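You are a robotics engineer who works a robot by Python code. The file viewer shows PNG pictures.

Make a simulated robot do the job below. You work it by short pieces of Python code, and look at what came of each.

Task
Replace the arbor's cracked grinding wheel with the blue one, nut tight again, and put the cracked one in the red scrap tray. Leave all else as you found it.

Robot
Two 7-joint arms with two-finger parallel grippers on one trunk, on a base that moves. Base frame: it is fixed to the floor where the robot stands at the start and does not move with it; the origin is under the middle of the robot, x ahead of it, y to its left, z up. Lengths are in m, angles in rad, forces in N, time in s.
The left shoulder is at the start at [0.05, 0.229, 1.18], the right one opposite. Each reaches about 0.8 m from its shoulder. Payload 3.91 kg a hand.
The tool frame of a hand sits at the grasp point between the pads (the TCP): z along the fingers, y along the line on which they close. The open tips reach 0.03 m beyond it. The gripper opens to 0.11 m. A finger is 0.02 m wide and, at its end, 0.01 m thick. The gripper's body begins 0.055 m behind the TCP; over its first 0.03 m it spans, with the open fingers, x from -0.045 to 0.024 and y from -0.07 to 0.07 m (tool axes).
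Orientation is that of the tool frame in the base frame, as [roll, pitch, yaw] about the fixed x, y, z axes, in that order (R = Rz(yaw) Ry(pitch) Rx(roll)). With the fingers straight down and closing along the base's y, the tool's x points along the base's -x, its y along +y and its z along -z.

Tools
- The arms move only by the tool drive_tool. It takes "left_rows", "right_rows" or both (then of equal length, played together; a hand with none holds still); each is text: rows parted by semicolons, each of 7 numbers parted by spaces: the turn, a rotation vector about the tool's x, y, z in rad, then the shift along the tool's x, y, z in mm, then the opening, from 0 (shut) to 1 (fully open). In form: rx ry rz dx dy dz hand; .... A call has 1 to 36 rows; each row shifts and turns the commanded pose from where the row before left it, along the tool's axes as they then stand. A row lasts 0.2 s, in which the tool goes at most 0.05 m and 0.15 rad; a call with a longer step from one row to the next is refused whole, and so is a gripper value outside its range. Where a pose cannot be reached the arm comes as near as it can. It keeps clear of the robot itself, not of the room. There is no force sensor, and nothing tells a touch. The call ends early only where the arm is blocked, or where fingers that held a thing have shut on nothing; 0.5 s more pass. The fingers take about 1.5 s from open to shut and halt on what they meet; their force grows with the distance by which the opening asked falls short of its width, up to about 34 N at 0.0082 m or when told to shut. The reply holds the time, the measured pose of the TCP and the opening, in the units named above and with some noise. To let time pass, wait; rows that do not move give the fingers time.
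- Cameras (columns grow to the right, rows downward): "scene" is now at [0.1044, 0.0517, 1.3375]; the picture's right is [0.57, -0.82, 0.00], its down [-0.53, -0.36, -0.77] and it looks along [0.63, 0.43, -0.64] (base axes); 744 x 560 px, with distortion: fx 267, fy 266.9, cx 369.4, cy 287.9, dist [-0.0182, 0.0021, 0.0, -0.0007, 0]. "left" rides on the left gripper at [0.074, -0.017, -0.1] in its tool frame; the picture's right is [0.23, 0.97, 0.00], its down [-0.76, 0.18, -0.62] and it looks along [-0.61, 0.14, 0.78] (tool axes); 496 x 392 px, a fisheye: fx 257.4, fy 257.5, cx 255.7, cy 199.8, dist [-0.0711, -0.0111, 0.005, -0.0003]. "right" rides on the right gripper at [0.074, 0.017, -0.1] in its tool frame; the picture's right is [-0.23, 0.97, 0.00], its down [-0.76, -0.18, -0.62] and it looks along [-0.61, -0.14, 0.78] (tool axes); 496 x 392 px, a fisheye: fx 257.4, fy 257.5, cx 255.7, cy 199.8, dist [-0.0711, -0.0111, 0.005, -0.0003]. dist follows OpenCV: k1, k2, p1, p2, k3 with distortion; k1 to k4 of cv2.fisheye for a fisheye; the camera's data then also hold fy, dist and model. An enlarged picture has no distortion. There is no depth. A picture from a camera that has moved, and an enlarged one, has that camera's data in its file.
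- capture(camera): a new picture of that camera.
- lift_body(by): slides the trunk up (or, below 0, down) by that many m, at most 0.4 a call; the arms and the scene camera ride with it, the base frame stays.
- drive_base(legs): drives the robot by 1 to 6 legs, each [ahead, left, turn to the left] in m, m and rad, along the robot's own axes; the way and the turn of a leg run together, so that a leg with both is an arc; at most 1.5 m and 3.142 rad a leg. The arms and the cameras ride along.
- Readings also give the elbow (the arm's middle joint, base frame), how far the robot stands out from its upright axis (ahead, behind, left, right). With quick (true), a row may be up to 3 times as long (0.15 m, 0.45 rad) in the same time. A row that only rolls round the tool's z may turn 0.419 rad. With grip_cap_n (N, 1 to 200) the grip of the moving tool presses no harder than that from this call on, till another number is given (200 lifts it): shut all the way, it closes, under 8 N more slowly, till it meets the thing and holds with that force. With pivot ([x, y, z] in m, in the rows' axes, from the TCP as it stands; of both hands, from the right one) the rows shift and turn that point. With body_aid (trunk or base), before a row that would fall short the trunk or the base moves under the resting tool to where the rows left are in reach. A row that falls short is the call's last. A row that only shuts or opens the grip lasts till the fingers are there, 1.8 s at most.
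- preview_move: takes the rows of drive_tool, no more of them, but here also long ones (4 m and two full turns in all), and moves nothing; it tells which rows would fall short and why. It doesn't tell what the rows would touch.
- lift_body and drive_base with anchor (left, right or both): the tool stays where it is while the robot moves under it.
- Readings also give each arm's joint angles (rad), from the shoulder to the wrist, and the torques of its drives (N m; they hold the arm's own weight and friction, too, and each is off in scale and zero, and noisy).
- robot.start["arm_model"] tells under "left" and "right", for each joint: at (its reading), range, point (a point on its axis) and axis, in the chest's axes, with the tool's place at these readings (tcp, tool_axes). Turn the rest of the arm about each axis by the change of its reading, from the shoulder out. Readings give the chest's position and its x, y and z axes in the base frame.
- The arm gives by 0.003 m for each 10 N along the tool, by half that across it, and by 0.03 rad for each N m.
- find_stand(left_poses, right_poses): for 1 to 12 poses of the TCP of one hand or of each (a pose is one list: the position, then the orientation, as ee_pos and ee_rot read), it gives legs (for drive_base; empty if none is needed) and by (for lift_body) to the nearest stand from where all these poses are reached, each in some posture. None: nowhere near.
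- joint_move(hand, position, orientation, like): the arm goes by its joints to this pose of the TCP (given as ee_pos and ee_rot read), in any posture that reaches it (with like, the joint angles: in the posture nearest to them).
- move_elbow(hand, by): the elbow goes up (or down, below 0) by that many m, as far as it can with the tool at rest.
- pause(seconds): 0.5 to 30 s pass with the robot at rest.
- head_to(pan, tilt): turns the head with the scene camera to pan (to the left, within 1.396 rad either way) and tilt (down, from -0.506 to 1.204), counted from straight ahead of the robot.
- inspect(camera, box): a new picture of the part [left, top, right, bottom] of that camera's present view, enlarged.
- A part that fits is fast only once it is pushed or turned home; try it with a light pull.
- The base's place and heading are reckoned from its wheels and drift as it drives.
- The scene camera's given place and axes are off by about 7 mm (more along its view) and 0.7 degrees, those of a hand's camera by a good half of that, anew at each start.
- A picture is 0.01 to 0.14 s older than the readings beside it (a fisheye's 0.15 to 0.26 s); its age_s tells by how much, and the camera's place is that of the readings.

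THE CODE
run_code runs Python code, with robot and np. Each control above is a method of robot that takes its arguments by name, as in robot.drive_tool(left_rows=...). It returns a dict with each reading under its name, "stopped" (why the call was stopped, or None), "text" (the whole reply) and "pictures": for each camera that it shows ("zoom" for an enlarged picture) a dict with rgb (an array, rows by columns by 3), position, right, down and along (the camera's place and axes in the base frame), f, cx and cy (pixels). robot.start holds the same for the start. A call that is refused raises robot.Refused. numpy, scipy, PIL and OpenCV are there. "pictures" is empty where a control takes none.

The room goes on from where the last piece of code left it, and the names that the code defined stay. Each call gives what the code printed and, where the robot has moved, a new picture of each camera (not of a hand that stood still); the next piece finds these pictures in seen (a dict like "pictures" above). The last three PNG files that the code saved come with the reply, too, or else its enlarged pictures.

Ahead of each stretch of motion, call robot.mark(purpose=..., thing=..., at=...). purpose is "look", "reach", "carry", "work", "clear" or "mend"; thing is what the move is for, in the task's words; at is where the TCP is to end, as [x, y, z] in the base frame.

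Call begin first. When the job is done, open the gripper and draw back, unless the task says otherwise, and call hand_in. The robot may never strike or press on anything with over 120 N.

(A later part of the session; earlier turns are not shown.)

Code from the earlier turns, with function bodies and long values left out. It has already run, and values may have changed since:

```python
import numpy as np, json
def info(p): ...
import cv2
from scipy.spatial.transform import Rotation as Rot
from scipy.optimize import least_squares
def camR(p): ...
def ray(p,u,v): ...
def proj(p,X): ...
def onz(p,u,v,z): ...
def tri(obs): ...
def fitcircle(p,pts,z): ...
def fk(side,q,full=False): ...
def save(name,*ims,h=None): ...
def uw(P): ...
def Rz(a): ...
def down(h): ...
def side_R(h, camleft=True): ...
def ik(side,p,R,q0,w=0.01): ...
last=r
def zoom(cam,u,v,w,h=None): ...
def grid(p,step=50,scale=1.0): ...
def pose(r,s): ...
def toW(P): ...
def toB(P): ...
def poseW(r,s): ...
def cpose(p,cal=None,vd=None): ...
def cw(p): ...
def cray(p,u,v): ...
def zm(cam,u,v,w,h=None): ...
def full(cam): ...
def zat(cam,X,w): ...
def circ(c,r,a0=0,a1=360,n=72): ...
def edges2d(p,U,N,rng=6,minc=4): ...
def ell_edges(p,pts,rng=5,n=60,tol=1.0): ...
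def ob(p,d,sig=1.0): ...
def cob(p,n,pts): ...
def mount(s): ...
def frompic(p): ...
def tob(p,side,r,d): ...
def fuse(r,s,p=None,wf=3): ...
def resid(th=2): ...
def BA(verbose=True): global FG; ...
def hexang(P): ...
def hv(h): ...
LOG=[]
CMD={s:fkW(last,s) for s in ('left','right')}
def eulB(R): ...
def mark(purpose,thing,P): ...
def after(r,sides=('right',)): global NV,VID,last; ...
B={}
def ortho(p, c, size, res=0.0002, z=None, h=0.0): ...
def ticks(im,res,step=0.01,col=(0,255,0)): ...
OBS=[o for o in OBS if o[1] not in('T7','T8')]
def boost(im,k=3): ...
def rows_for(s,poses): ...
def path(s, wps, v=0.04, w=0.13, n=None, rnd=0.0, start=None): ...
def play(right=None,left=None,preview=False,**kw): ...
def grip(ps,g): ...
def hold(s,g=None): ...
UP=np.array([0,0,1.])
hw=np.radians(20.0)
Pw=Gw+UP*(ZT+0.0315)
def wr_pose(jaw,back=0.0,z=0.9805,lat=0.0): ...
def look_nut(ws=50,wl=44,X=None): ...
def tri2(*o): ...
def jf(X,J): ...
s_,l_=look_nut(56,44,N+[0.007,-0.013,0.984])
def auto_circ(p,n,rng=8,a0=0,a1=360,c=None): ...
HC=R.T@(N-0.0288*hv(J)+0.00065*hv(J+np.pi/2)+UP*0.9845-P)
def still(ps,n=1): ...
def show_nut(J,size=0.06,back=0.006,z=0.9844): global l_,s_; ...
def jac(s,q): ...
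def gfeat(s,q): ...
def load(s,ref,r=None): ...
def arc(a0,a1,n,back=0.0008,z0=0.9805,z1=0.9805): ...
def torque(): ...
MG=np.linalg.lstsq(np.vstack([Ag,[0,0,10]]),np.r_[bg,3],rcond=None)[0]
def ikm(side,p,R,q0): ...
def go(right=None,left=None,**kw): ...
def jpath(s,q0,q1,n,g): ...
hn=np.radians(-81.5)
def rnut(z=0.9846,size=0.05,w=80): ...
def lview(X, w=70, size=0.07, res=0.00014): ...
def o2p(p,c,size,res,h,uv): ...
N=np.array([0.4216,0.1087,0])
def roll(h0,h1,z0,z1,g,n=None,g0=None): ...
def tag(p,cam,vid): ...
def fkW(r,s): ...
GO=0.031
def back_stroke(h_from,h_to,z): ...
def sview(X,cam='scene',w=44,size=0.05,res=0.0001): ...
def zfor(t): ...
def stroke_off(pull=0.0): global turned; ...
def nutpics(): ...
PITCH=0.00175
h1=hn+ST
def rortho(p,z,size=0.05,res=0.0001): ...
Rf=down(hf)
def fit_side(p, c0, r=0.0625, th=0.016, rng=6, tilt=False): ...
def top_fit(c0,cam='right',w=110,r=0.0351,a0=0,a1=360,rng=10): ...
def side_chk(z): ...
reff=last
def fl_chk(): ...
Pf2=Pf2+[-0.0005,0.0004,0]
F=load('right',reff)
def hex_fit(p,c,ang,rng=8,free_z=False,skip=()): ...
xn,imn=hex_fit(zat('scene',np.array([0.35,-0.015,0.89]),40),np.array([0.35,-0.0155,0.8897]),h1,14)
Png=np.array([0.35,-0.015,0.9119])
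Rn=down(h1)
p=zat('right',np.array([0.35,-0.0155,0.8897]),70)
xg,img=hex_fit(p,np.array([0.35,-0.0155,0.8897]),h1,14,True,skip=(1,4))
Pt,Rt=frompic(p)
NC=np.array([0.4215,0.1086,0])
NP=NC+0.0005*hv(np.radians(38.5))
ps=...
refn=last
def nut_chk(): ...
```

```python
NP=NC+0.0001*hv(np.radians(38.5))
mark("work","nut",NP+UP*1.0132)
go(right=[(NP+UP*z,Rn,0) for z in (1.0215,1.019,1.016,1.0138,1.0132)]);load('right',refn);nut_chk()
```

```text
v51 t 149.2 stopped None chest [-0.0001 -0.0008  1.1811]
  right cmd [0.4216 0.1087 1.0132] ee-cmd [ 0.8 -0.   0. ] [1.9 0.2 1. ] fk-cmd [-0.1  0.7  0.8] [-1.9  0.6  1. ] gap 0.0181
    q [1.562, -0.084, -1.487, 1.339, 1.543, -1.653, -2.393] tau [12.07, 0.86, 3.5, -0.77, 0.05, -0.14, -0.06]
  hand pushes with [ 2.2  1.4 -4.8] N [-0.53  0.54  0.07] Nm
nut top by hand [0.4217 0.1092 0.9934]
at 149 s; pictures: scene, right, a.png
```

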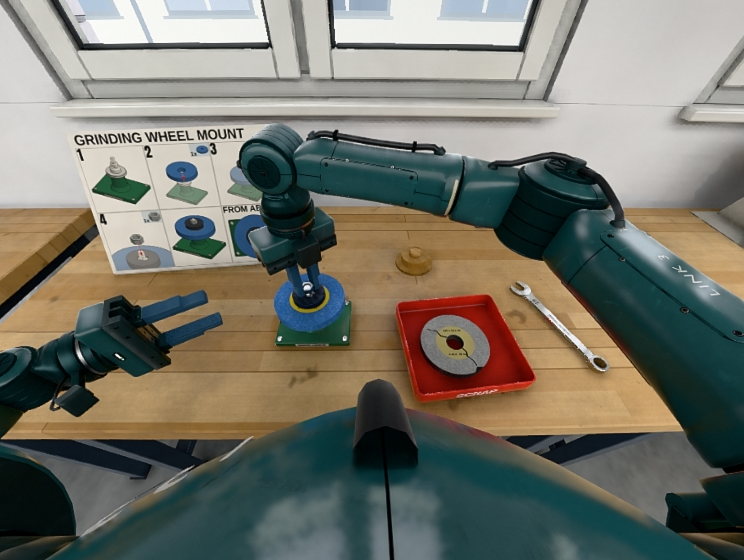

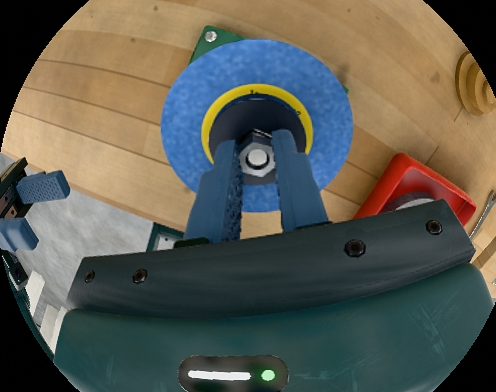

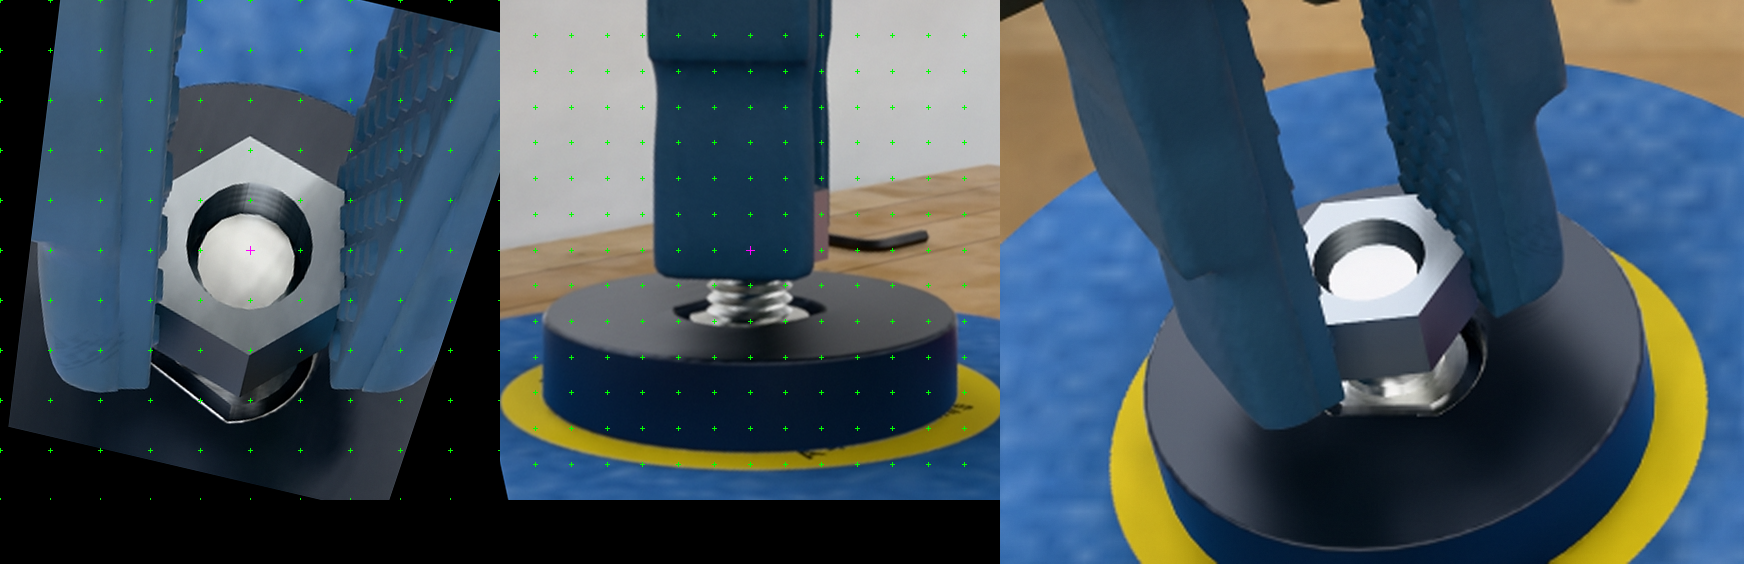

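```python
def nut_h(zguess,show=True):
    P,R=CMD['right'];h=np.arctan2(-R[1,0],-R[0,0]);p=zat('right',N+UP*zguess,80)
    x,im=hex_fit(p,N+UP*zguess,h,16,True,skip=(1,4))
    c,_=top_fit(N+UP*0.9638,w=150,a0=np.degrees(h)+110,a1=np.degrees(h)+250)
    print('nut top over wheel %.2f mm'%((x[2]-c[2])*1e3))
    save('a.png',rortho(p,x[2]),lview(N+UP*0.985));return x[2]-c[2]
nut_h(0.993)
zc=1.0132
mark("work","nut",NC+UP*(zc-0.00146))
go(right=roll(h1,hn,zc,zc-0.00146,0));zc-=0.00146;load('right',refn)
nut_h(0.9915)
```

```text
hex [0.4213 0.109  0.9933] -141.5 res 0.05
circle [0.4208 0.1088 0.964 ] in tool [-1.   -0.12 49.85] res 0.0
nut top over wheel 29.29 mm
v52 t 152.3 stopped None chest [-0.0001 -0.0007  1.181 ]
  right cmd [0.4215 0.1086 1.0117] ee-cmd [ 0.  -0.9  0.7] [-0.4  2.6 -1.1] fk-cmd [0.  1.  1.1] [ 3.2  0.2 -1.3] gap 0.0181
    q [1.517, -0.086, -1.436, 1.342, 1.487, -1.691, 2.843] tau [12.82, 0.81, 3.52, -0.31, 0.15, -0.37, 0.09]
  hand pushes with [ 0.6 -0.2 -3.5] N [-0.46  0.36 -0.08] Nm
hex [0.4217 0.1087 0.9923] -81.6 res 0.05
circle [0.4213 0.1082 0.9644] in tool [-0.88 -0.43 48.44] res 0.0
nut top over wheel 27.89 mm
at 152 s; pictures: scene, right, a.png
```

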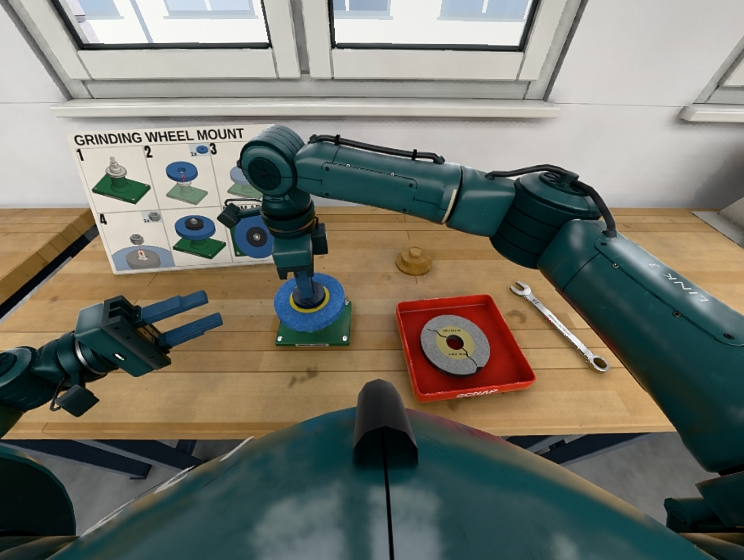

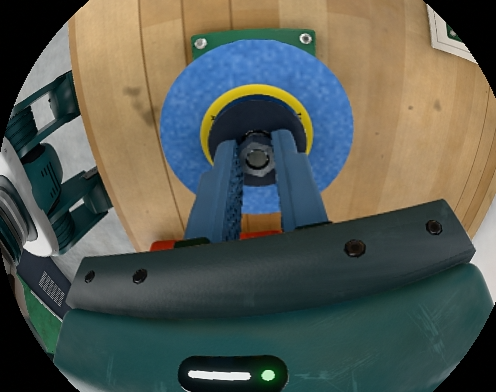

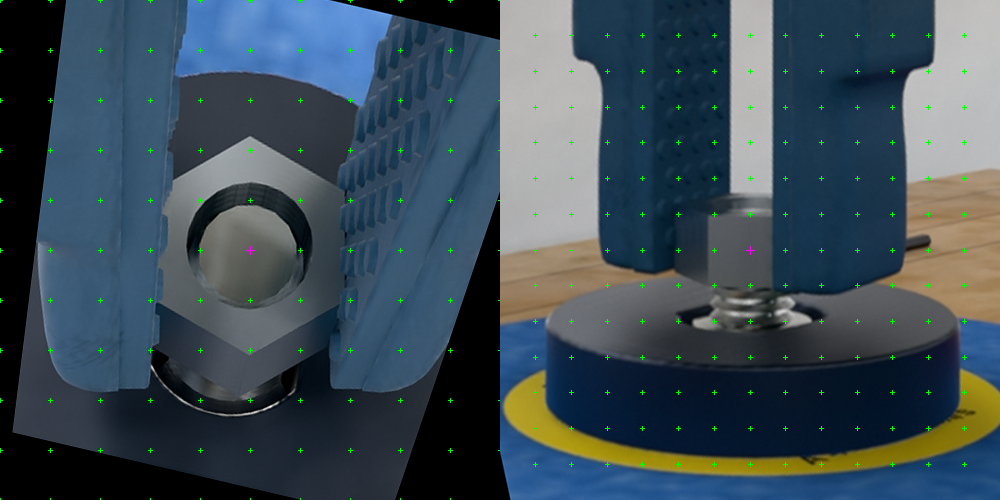

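```python
zc=1.0130
def stroke_on(deg=300):
    global zc
    dz=deg/360*PITCH;hc=CMD['right'][1];hc=np.arctan2(-hc[1,0],-hc[0,0])
    mark("work","nut",NC+UP*(zc-dz))
    go(right=hold('right',GO)+grip(roll(hc,h1,CMD['right'][0][2],zc,GO),0)+roll(h1,h1-np.radians(deg),zc,zc-dz,0));zc-=dz
for i in range(3):
    stroke_on()
    assert abs(last['right_joint torques'][6])<0.25
nut_h(0.9875)
```

```text
v53 t 159.2 stopped None chest [ 0.0001 -0.001   1.1804]
  right cmd [0.4215 0.1086 1.0115] ee-cmd [ 0.7  1.2 -1.7] [-1.9 -0.9 -1.1] fk-cmd [-0.1  0.6 -0.8] [-0.5  0.3 -0.7] gap 0.0181
    q [1.518, -0.086, -1.442, 1.342, 1.489, -1.689, 2.843] tau [14.82, 0.27, 4.9, -0.3, -0.03, 0.1, -0.01]
v54 t 166.7 stopped None chest [ 0.0003 -0.0009  1.1809]
  right cmd [0.4215 0.1086 1.0101] ee-cmd [ 0.9 -0.4 -2.2] [2.7 2.  0.9] fk-cmd [-0.4  0.4 -1.3] [0.7 1.2 1.8] gap 0.0181
    q [1.517, -0.084, -1.449, 1.344, 1.491, -1.681, 2.841] tau [16.88, 0.34, 6.83, -0.27, -0.03, 0.03, -0.06]
v55 t 173.8 stopped None chest [ 0.0009 -0.001   1.1796]
  right cmd [0.4215 0.1086 1.0086] ee-cmd [0.8 0.2 0.3] [-0.5  3.6 -2.1] fk-cmd [0.3 0.7 0.5] [-0.5  3.7 -2.4] gap 0.0181
    q [1.517, -0.087, -1.443, 1.337, 1.491, -1.688, 2.841] tau [15.12, 0.75, 5.16, -1.36, -0.57, 0.31, 0.03]
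hex [0.4219 0.1092 0.9878] -81.7 res 0.04
circle [0.4216 0.1087 0.9642] in tool [-0.41 -0.35 44.99] res 1e-05
nut top over wheel 23.57 mm
at 174 s; pictures: scene, right, a.png
```

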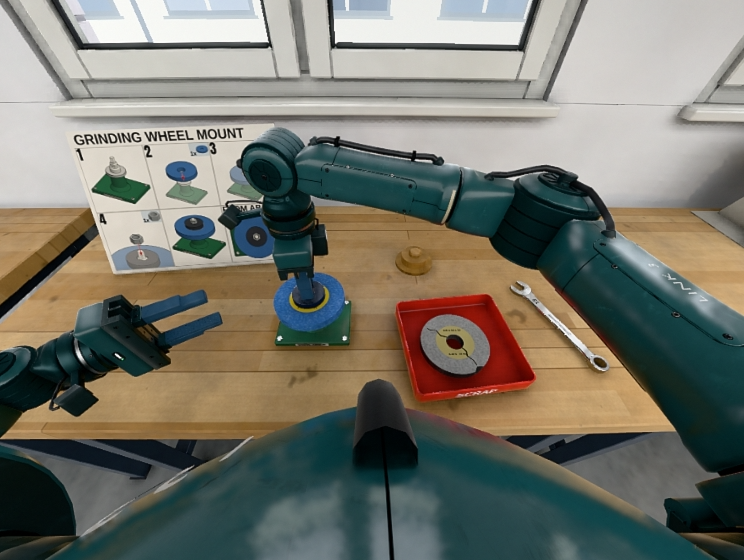

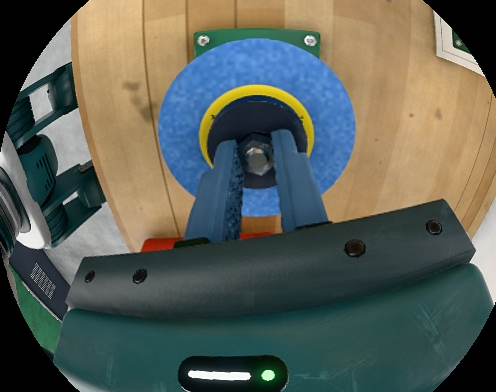

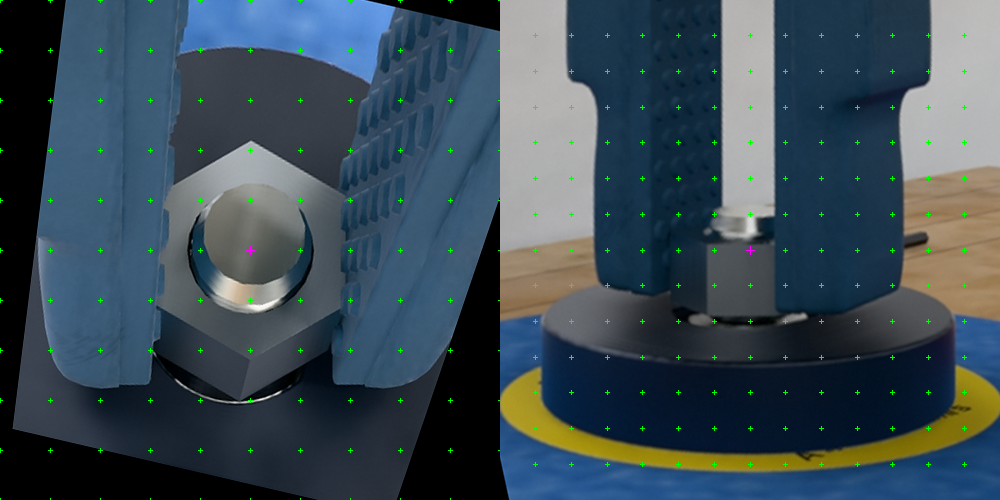

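```python
p12=[o[0] for o in OBS if o[1]=='m0' and o[0]['cam']=='right'][0]
x12,_=hex_fit(p12,N+UP*0.9857,hn,10,True,skip=(1,4))
def lab_fit(p,a0,a1):
    c=np.r_[N+UP*0.9638,0.0351]
    for rg in (6,3):
        E=auto_circ(p,None,rg,a0,a1,c);Dd=np.array([ray(cw(p),*u)[1] for u in E]);P=cpose(p)[0]
        c[:3]=least_squares(lambda x:np.linalg.norm((P+Dd*((x[2]-P[2])/Dd[:,2])[:,None])[:,:2]-x[:2],axis=1)-0.0351,c[:3],loss='cauchy',f_scale=0.00015,x_scale=0.001).x
    return c
h12=x12[2]-lab_fit(B['r11'],28,168)[2];rem=(0.02357-h12)/PITCH*360+38.5;print(h12,'degrees to the old tight place',rem)
d=float(np.clip(rem-55,180,300));stroke_on(d);hcur=h1-np.radians(d)
nut_h(0.9862)
```

```text
hex [0.4217 0.1089 0.9864] -81.1 res 0.02
0.022846735555837716 degrees to the old tight place 187.28582851338425
v56 t 180.4 stopped None chest [ 0.0008 -0.0007  1.1811]
  right cmd [0.4215 0.1086 1.0077] ee-cmd [ 0.7 -0.3 -0.6] [ 1.4  2.4 -2.4] fk-cmd [0.5 0.1 0.1] [ 2.3  1.2 -2.9] gap 0.0181
    q [1.543, -0.08, -1.484, 1.342, 1.525, -1.649, 0.75] tau [13.3, -0.04, 4.76, -0.22, -0.06, 0.23, -0.04]
hex [0.4219 0.1085 0.9867] 38.1 res 0.09
circle [0.4218 0.1083 0.9642] in tool [ 0.65 -0.14 43.72] res 1e-05
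nut top over wheel 22.44 mm
at 180 s; pictures: scene, right, a.png
```

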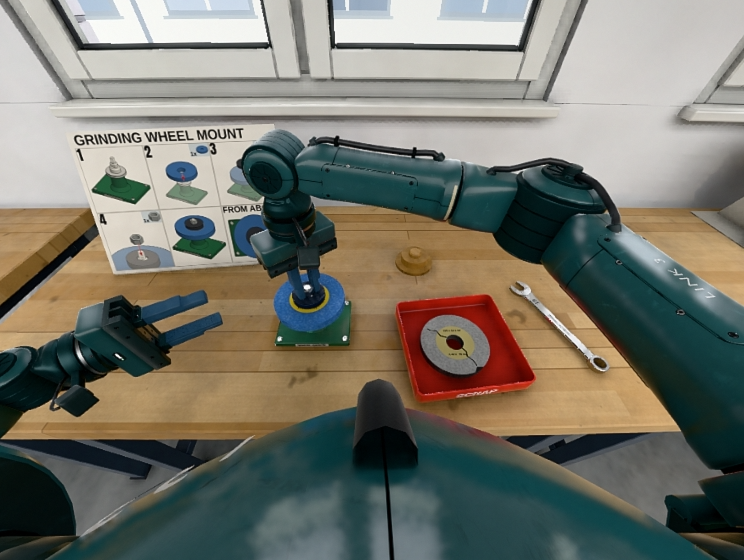

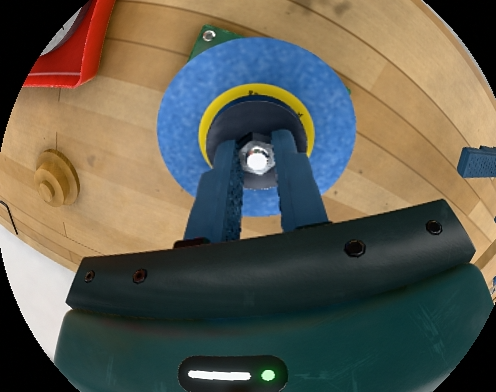

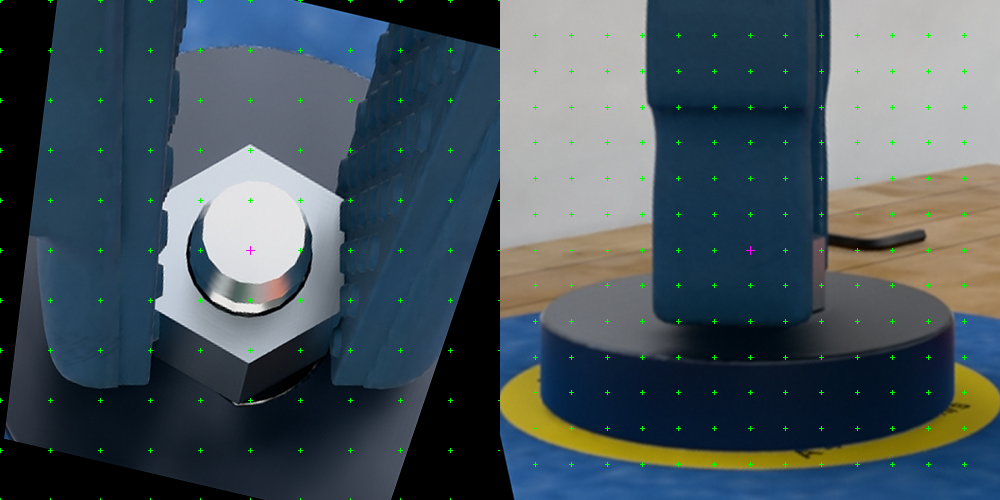

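```python
mark("work","nut",NC+UP*(zc-0.0005))
for i in range(6):
    st=np.radians(20);go(right=roll(hcur,hcur-st,zc,zc-0.0001,0,n=2));hcur-=st;zc-=0.0001
    lag=Rot.from_matrix(poseW(last,'right')[1]@CMD['right'][1].T).as_rotvec()[2]
    if last['right_joint torques'][6]>0.2 or lag>0.01: break
print(np.degrees(hcur),lag);nut_h(0.986)
```

```text
v57 t 181.2 stopped None chest [ 0.0007 -0.0007  1.1811]
  right cmd [0.4215 0.1086 1.0076] ee-cmd [ 0.8 -0.5 -0.7] [ 1.8 -0.4 -0.3] fk-cmd [-0.2  0.3  0.1] [0.3 0.3 0.4] gap 0.0181
    q [1.532, -0.082, -1.471, 1.344, 1.51, -1.662, 1.098] tau [13.09, 0.09, 4.37, -0.06, -0.03, 0.13, -0.01]
v58 t 181.9 stopped None chest [ 0.0007 -0.0008  1.181 ]
  right cmd [0.4215 0.1086 1.0075] ee-cmd [ 0.6 -0.6 -0.7] [ 2.6 -2.1 11.8] fk-cmd [-0.2  0.4  0.8] [ 2.4 -1.1 11.5] gap 0.0182
    q [1.522, -0.082, -1.457, 1.346, 1.496, -1.672, 1.436] tau [13.29, 0.5, 4.4, -0.57, -0.05, 0.13, 0.3]
-1.5000000000000022 0.011775174504589477
hex [0.4215 0.1088 0.9867] -1.1 res 0.02
circle [0.4214 0.1085 0.9644] in tool [ 0.53 -0.33 43.68] res 0.0
nut top over wheel 22.35 mm
at 182 s; pictures: scene, right, a.png
```

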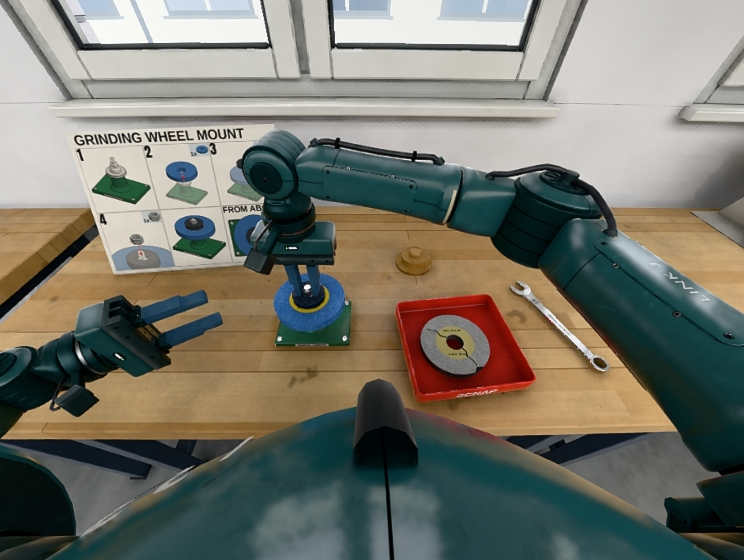

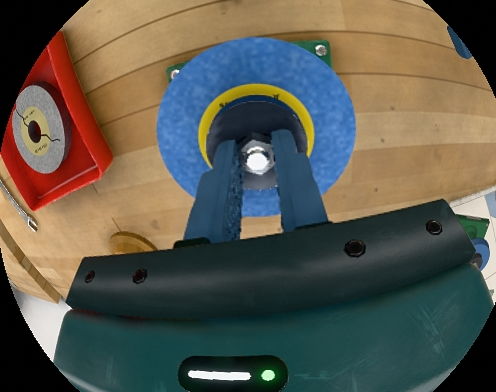

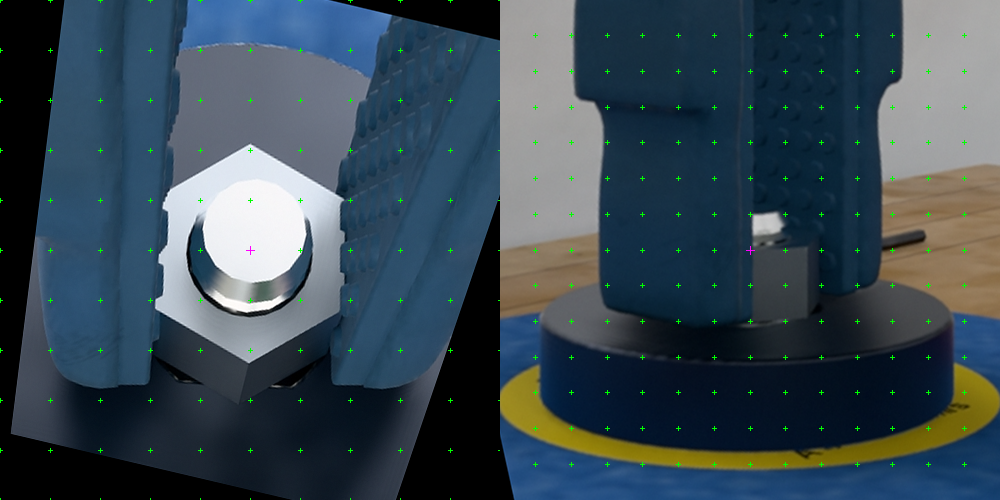

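```python
mark("clear","nut",NC+UP*1.04)
go(right=hold('right',0.032))
xN,_=hex_fit(zat('right',N+UP*0.986,80),N+UP*0.9865,np.radians(-1),12,True)
mark("reach","wrench",Pw)
Pw2=Pw+[-0.0003,-0.001,0.0005]
ps=path('right',[(NC+UP*1.04,None,0.034),(NC+[-0.005,-0.06,1.045],None,None),(Pw2+[0.005,0.04,0.09],down(hw),0.042),(Pw2+UP*0.04,None,None),(Pw2+UP*0.012,None,None)],v=0.04,rnd=0.6)+[(Pw2+UP*0.003,down(hw),0.042),(Pw2,down(hw),0.04)]
go(right=grip(ps,0))
B['inhand2']=zm('right',245,105,150);B['head2']=zat('scene',[0.515,-0.34,0.889],44)
def tool_ortho(p,x,z,size=0.05,res=0.0001):
    Pt,R=frompic(p);h=np.arctan2(-R[1,0],-R[0,0]);return ticks(ortho(p,Pt+R@np.array([x,0,z]),size,res,h=h),res,0.005)
save('a.png',tool_ortho(B['inhand'],0.05,0.0185),tool_ortho(B['inhand2'],0.05,0.0185),ticks(ortho(B['head2'],[0.516,-0.339,0.8895],0.056,0.0001,h=hw),0.0001,0.005))
```

```text
v59 t 182.4 stopped None chest [ 0.0009 -0.0007  1.181 ]
  right cmd [0.4215 0.1086 1.0075] ee-cmd [ 1.2 -0.6 -2.2] [-0.6 -1.   3.8] fk-cmd [-0.1  0.  -0.6] [ 0.1 -1.2  2.4] gap 0.0323
    q [1.52, -0.082, -1.459, 1.346, 1.494, -1.672, 1.445] tau [14.33, 0.33, 4.65, -0.95, 0.03, 0.16, 0.05]
hex [0.4218 0.1085 0.9865] 0.0 res 0.03
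v60 t 187.0 stopped None chest [0.0008 0.0002 1.1786]
  right cmd [ 0.3755 -0.3969  0.911 ] ee-cmd [ 0.5 -0.7 -0.1] [ 2.5 -2.3 -2.5] fk-cmd [-0.8  1.2 -1.4] [ 1.3 -0.4 -1.8] gap 0.0185
    q [1.216, 1.419, -1.445, 1.958, 1.436, -1.382, 0.201] tau [8.0, 3.35, 4.7, -0.03, 0.12, 0.17, 0.0]
at 187 s; pictures: scene, right, a.png
```

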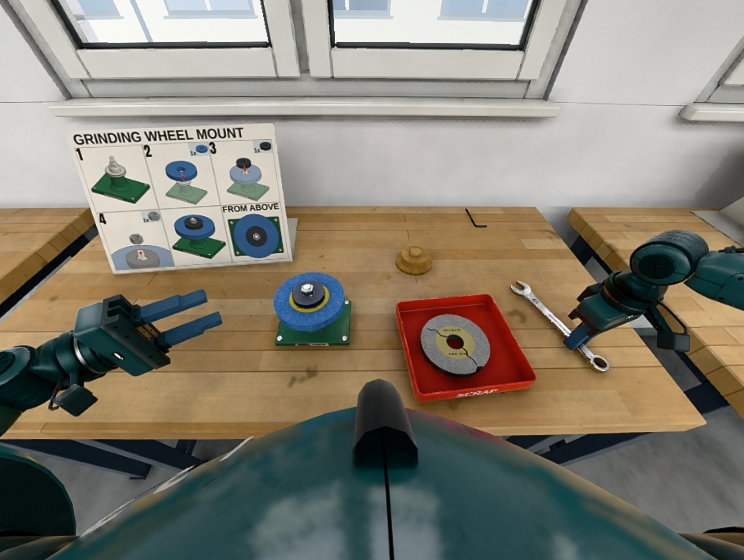

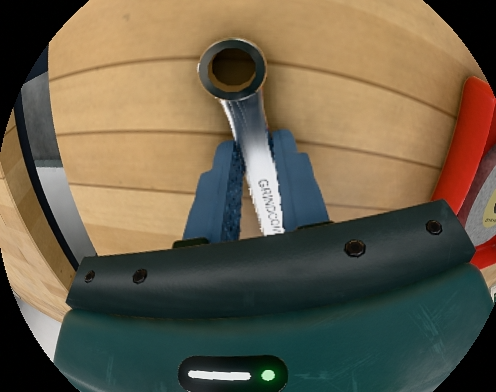

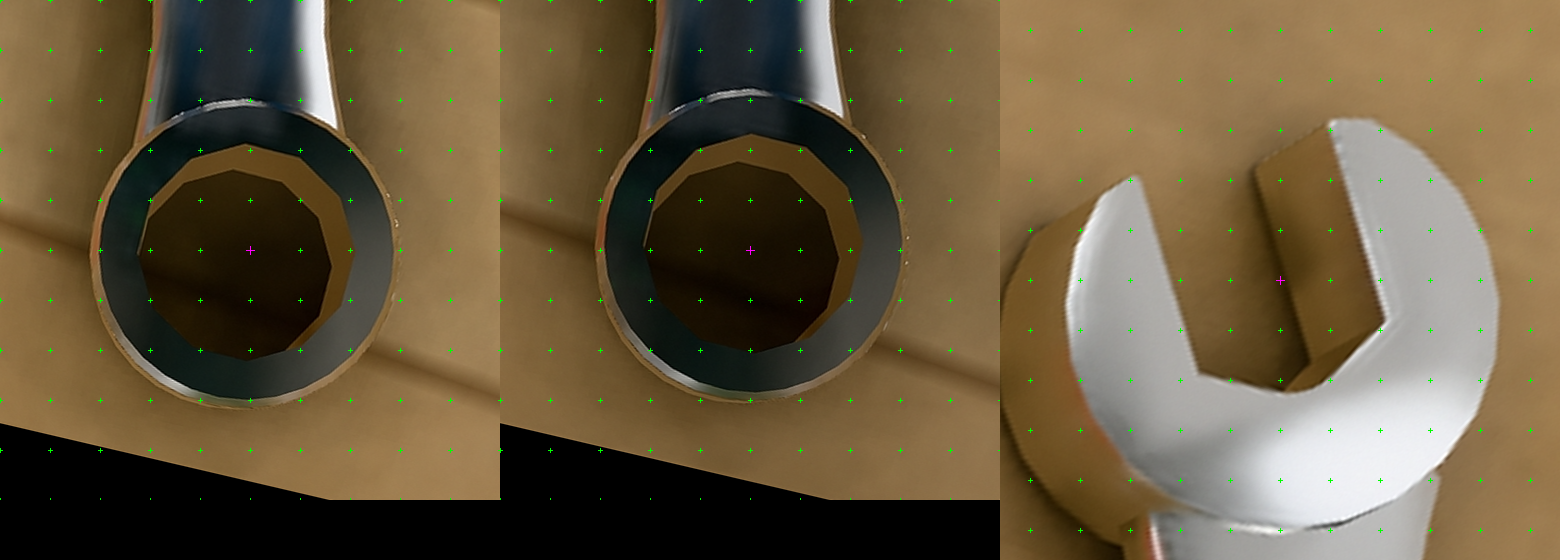

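```python
HC=HC+[-0.0007,0.0008,-0.0008];J=np.radians(120);ZJ=0.9818
P1,R1=wr_pose(J,0.038,0.987);P0_,_=wr_pose(J,0.08,1.0)
ps=path('right',[(Pw2+UP*0.07,None,0),(Pw2+[0.02,0.07,0.12],down(np.radians(45)),0),(P0_,down(np.radians(100)),0),(P1,R1,0)],v=0.035,w=0.12,rnd=0.8)
ps+=[(*wr_pose(J,b,z),0) for b,z in ((0.0315,0.984),(0.029,0.983),(0.0285,0.983),(0.0285,0.983))]
mark("carry","wrench",ps[-1][0])
go(right=ps);ref=last
def show2(J,back=0.016,size=0.07):
    global s_,l_
    c=N-back*hv(J)+UP*0.9862;s_=zat('scene',c,56)
    save('a.png',ticks(ortho(s_,c,size,0.0001,h=J),0.0001,0.005),lview(N+UP*0.985,70,0.07,0.0001))
show2(J)
```

```text
v61 t 191.1 stopped None chest [0.0009 0.0001 1.1782]
  right cmd [ 0.4785 -0.0638  1.0102] ee-cmd [ 2.1  1.2 -2.4] [ 5.  -3.5 -3.3] fk-cmd [ 0.8  0.8 -1.7] [ 3.4 -2.6 -3.8] gap 0.0185
    q [1.508, 0.394, -1.424, 1.569, 1.511, -1.689, -0.653] tau [16.14, 0.86, 6.07, -0.25, 0.12, 0.18, -0.02]
at 191 s; pictures: scene, right, a.png
```

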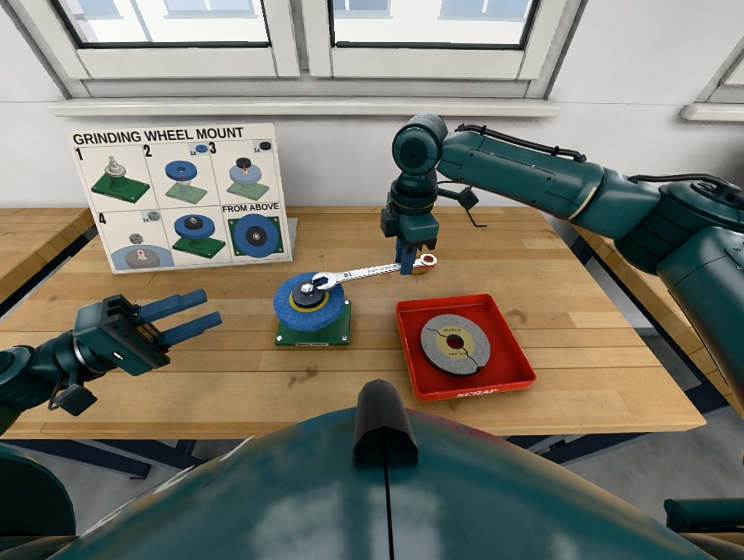

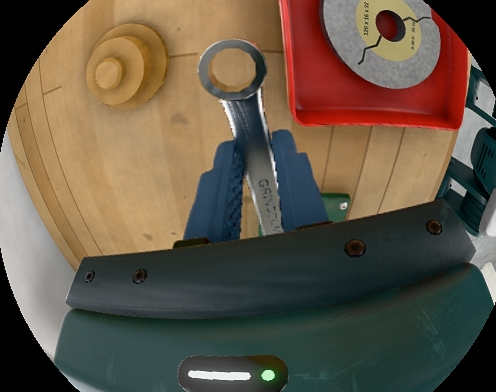

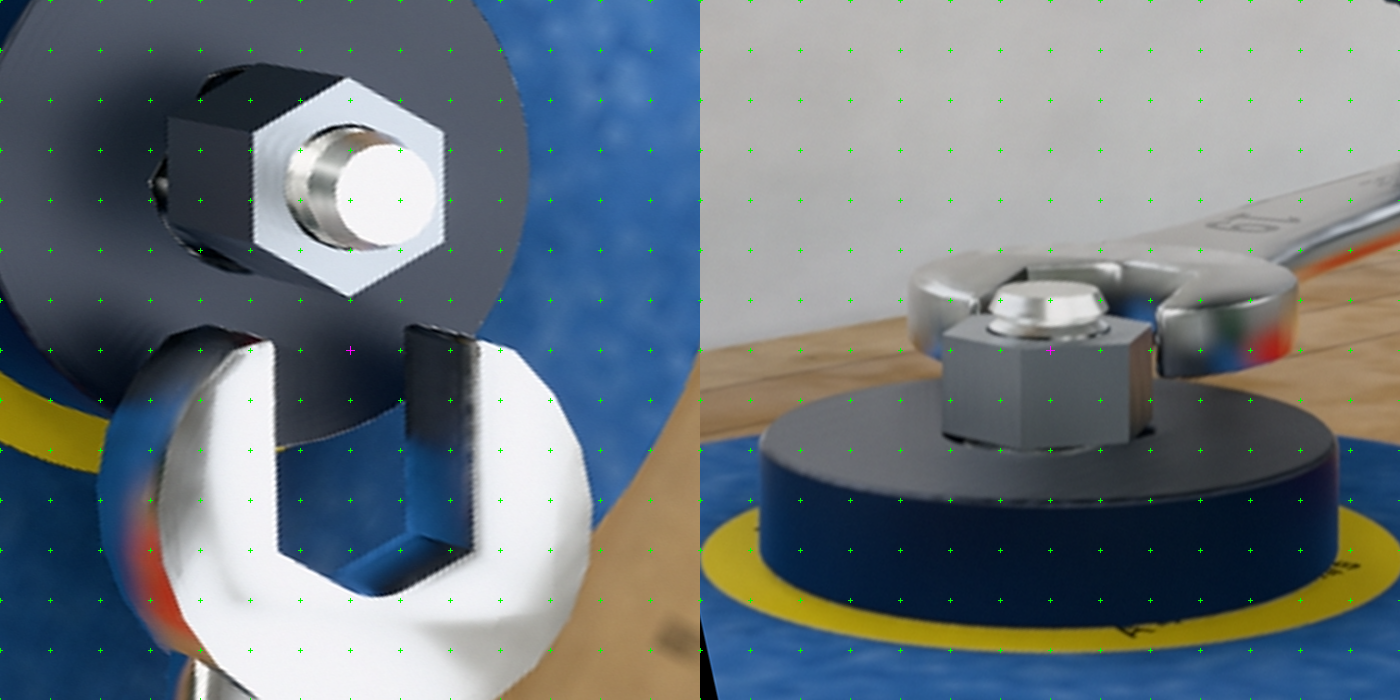

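```python
P,R=CMD['right']
HC=R.T@(N-0.0293*hv(J)-0.0018*hv(J+np.pi/2)+UP*(ZJ+0.0009)-P);print(HC)
mark("work","nut",wr_pose(J,0.0008,ZJ)[0])
go(right=still([(*wr_pose(J,b,ZJ),0) for b in (0.0265,0.0225,0.019,0.016)]));load('right',ref)
show2(J,0.01,0.06)
```

```text
[-0.1535  0.0024  0.0275]
v62 t 192.4 stopped None chest [0.0011 0.0002 1.1782]
  right cmd [ 0.4703 -0.0532  1.0093] ee-cmd [ 1.2  0.9 -1.5] [-0.1 -3.7 -4.3] fk-cmd [ 0.1  1.1 -2.4] [ 2.  -3.4 -3.3] gap 0.0185
    q [1.504, 0.374, -1.426, 1.59, 1.508, -1.689, -0.613] tau [15.97, 0.8, 5.24, 0.12, 0.17, 0.09, -0.15]
  hand pushes with [-1.2 -0.5 -1.4] N [ 0.   -0.17  0.13] Nm
at 192 s; pictures: scene, right, a.png
```

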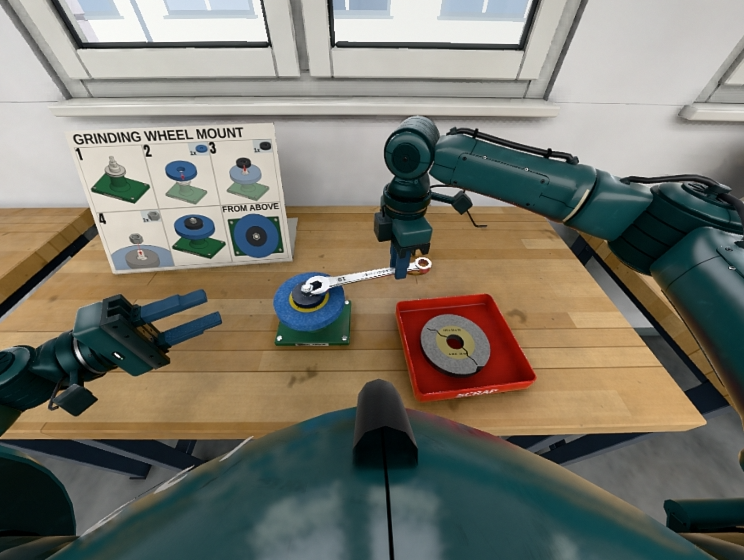

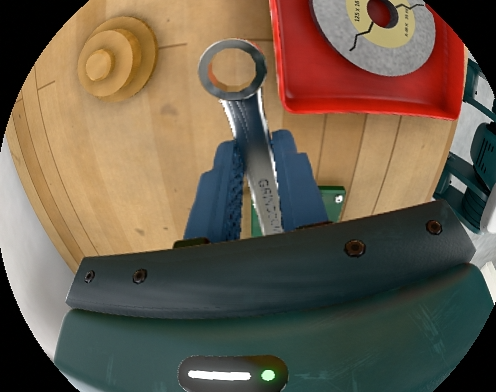

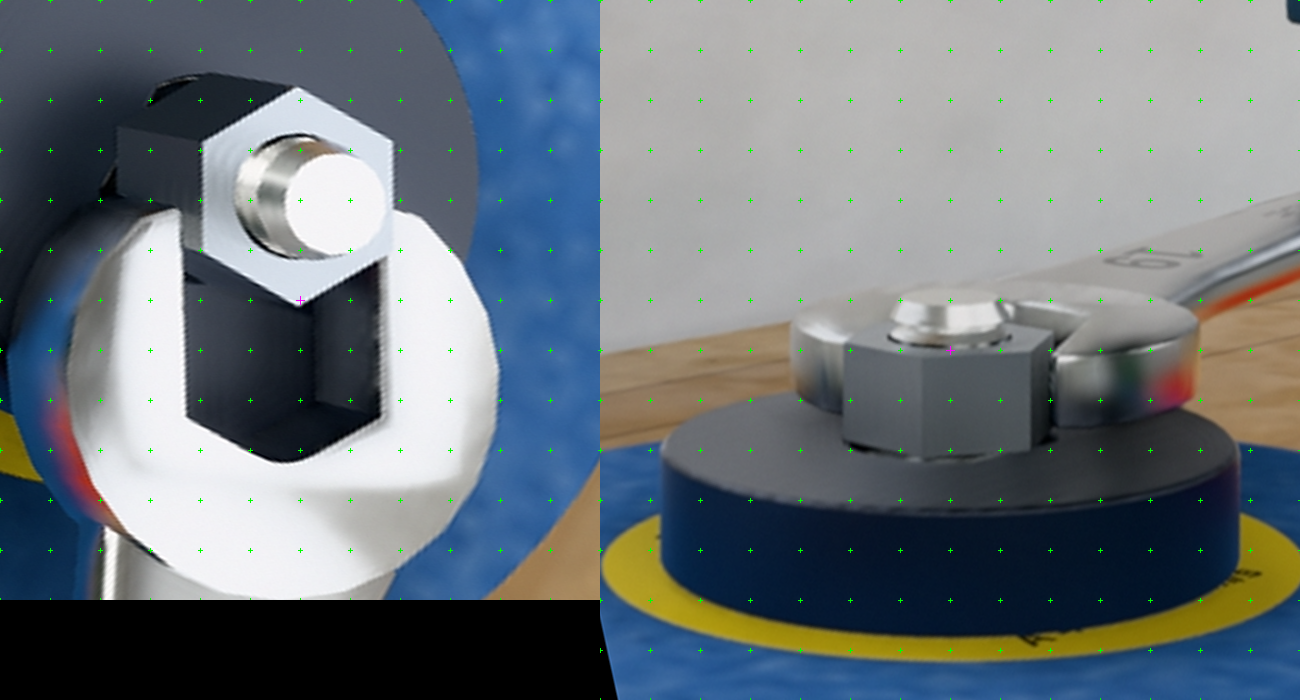

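```python
HC=HC+[0,0.0004,0];ZJ=0.9820
def tq(r=None,rf=None):
    r=r or last;rf=rf or ref;q=np.array(r['right_joint angles']);Jm=jac('right',q);P,R=fkW(r,'right');d=N+UP*0.981-P
    res=lambda r:np.array(r['right_joint torques'])-gfeat('right',np.array(r['right_joint angles']))@MG
    G=np.array([np.r_[e,np.cross(d,e)] for e in np.eye(3)]+[[0,0,0,0,0,1]]).T
    w=1/np.array([.5,.5,.4,.3,.08,.08,.04]);x=np.linalg.lstsq((Jm.T@G)*w[:,None],(res(r)-res(rf))*w,rcond=None)[0];return x.round(2)
LG={l[0]:l[1] for l in LOG}
print('loosening',tq(LG['v6'],LG['v5']),tq(LG['v7'],LG['v5']),tq(LG['v8'],LG['v5']))
mark("work","nut",wr_pose(np.radians(112),0.001,ZJ)[0])
go(right=[(*wr_pose(J,b,ZJ),0) for b in (0.010,0.004,0.001)]+arc(120,112,4,0.001,ZJ,ZJ));print('now',tq())
def nut_ang(a):
    x,im=hex_fit(zat('scene',N+UP*0.986,44),N+UP*0.9862,np.radians(a),8,skip=(1,2,3,4));return x
show2(J,0.006,0.06)
```

```text
loosening [ 5.26  2.71 -0.08  1.19] [ 6.21  2.26 -0.82  1.27] [-0.79  1.29 -1.36 -0.06]
v63 t 194.3 stopped None chest [0.0014 0.0005 1.1782]
  right cmd [ 0.4421 -0.0444  1.0095] ee-cmd [ 1.9 -0.9 -1.8] [ 0.5 -4.6  4.3] fk-cmd [ 0.6  0.  -2. ] [ 1.3 -2.7  2.9] gap 0.0185
    q [1.492, 0.382, -1.415, 1.695, 1.511, -1.703, -0.384] tau [14.11, 0.51, 5.23, 1.12, 0.66, -0.43, 0.01]
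now [-3.56 -0.77 -1.6  -0.58]
at 194 s; pictures: scene, right, a.png
```

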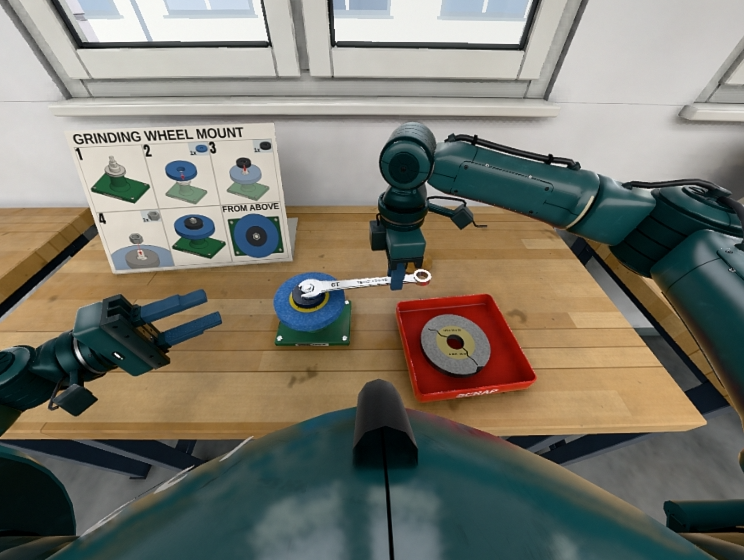

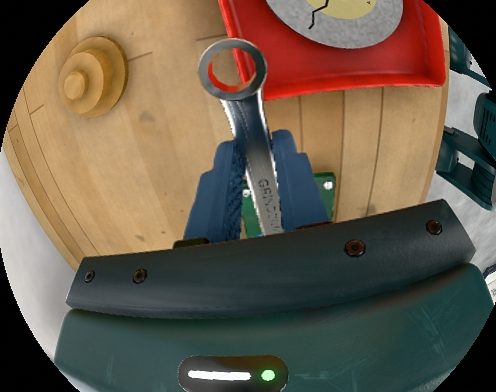

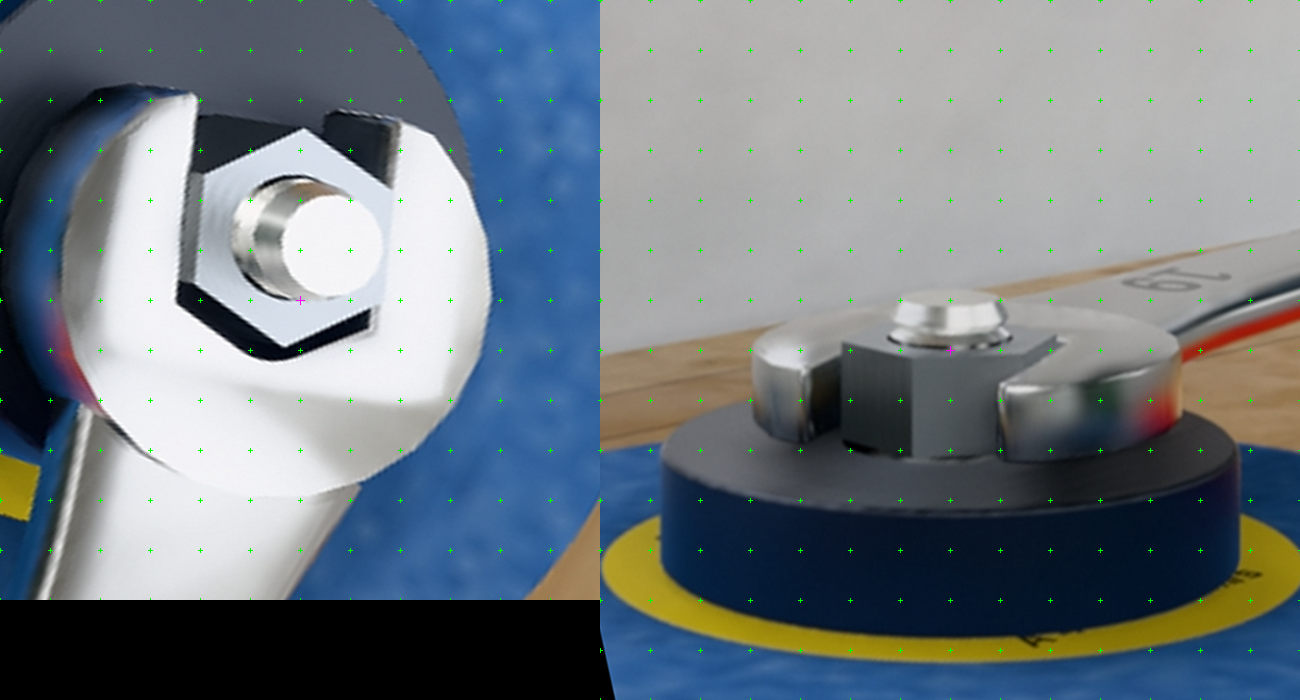

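```python
mark("work","nut",wr_pose(np.radians(102),0.001,ZJ)[0])
go(right=arc(112,102,4,0.001,ZJ,ZJ+0.0003));ZJ+=0.0003;print('now',tq());show2(np.radians(102),0.006,0.06)
```

```text
v64 t 195.5 stopped None chest [ 0.0029 -0.0003  1.1795]
  right cmd [ 0.4152 -0.0456  1.0098] ee-cmd [ 2.5 -0.4 -2.1] [ 2.7 -4.8 11.9] fk-cmd [ 2.7  0.3 -0.1] [ 3.  -6.2 10.1] gap 0.0185
    q [1.482, 0.408, -1.405, 1.801, 1.515, -1.712, -0.138] tau [14.44, -0.5, 5.02, 0.57, 1.35, -0.33, 0.28]
now [-6.1  -0.9  -0.23 -1.24]
at 195 s; pictures: scene, right, a.png
```

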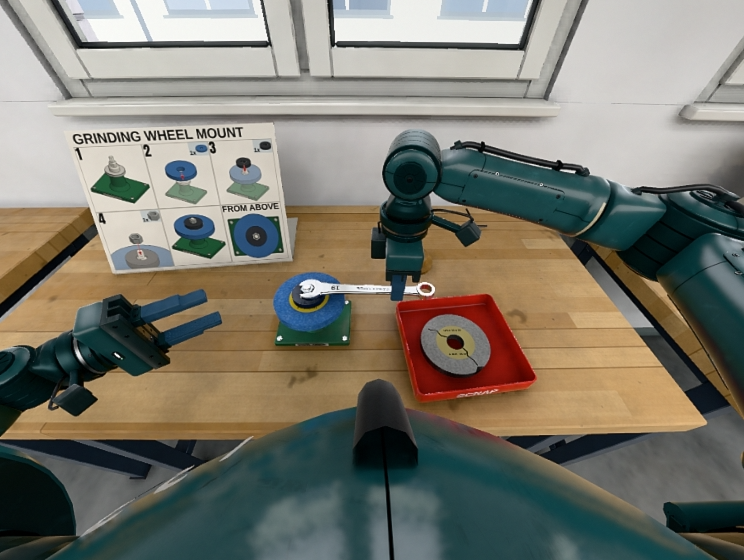

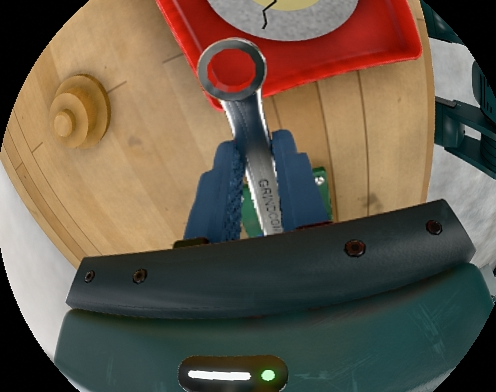

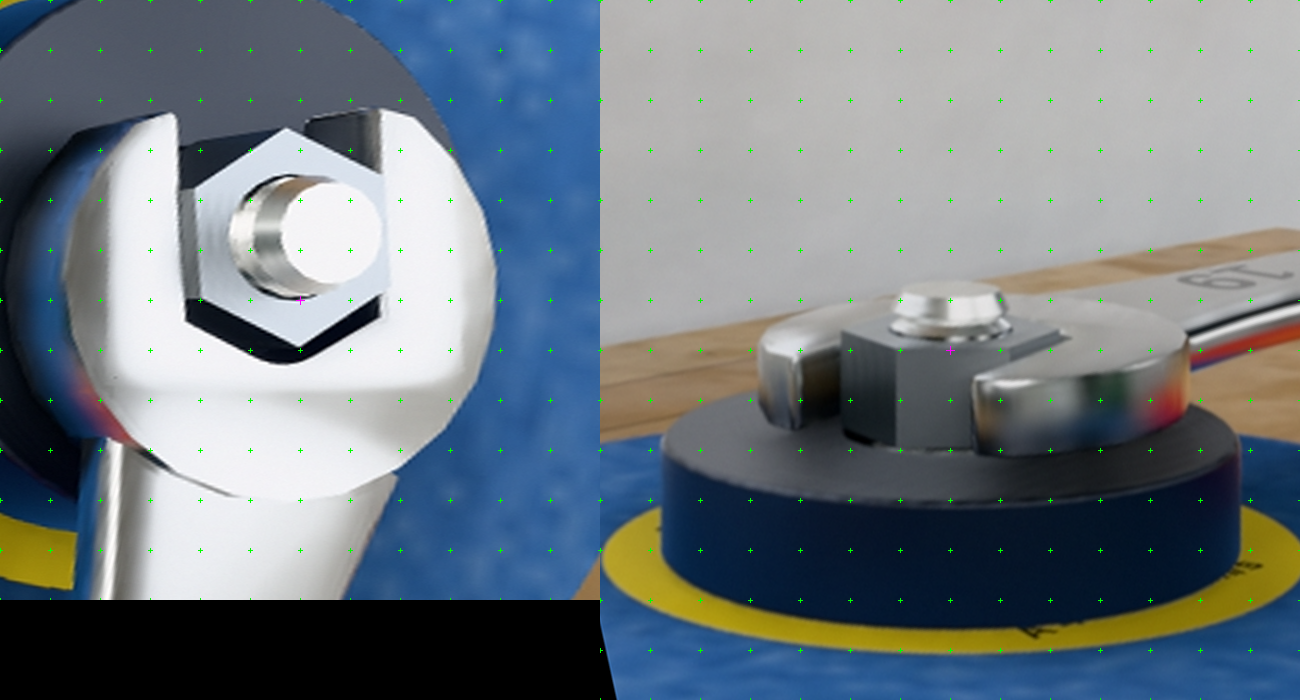

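```python
mark("work","nut",wr_pose(np.radians(88),0.0008,ZJ)[0])
go(right=arc(102,88,6,0.0008,ZJ,ZJ));print('now',tq());show2(np.radians(92),0.006,0.06)
```

```text
v65 t 197.1 stopped None chest [ 0.0048 -0.0012  1.1787]
  right cmd [ 0.378  -0.0393  1.0098] ee-cmd [17.1 -4.2 -0.6] [  3.9 -35.3  17. ] fk-cmd [12.  -3.3  0.1] [  1.6 -40.2  17.8] gap 0.0198
    q [1.473, 0.419, -1.398, 1.925, 1.492, -1.721, 0.206] tau [7.92, -5.73, 3.1, 6.95, 6.51, 0.22, 0.7]
now [-29.8    3.83  -1.4   -5.35]
at 197 s; pictures: scene, right, a.png
```

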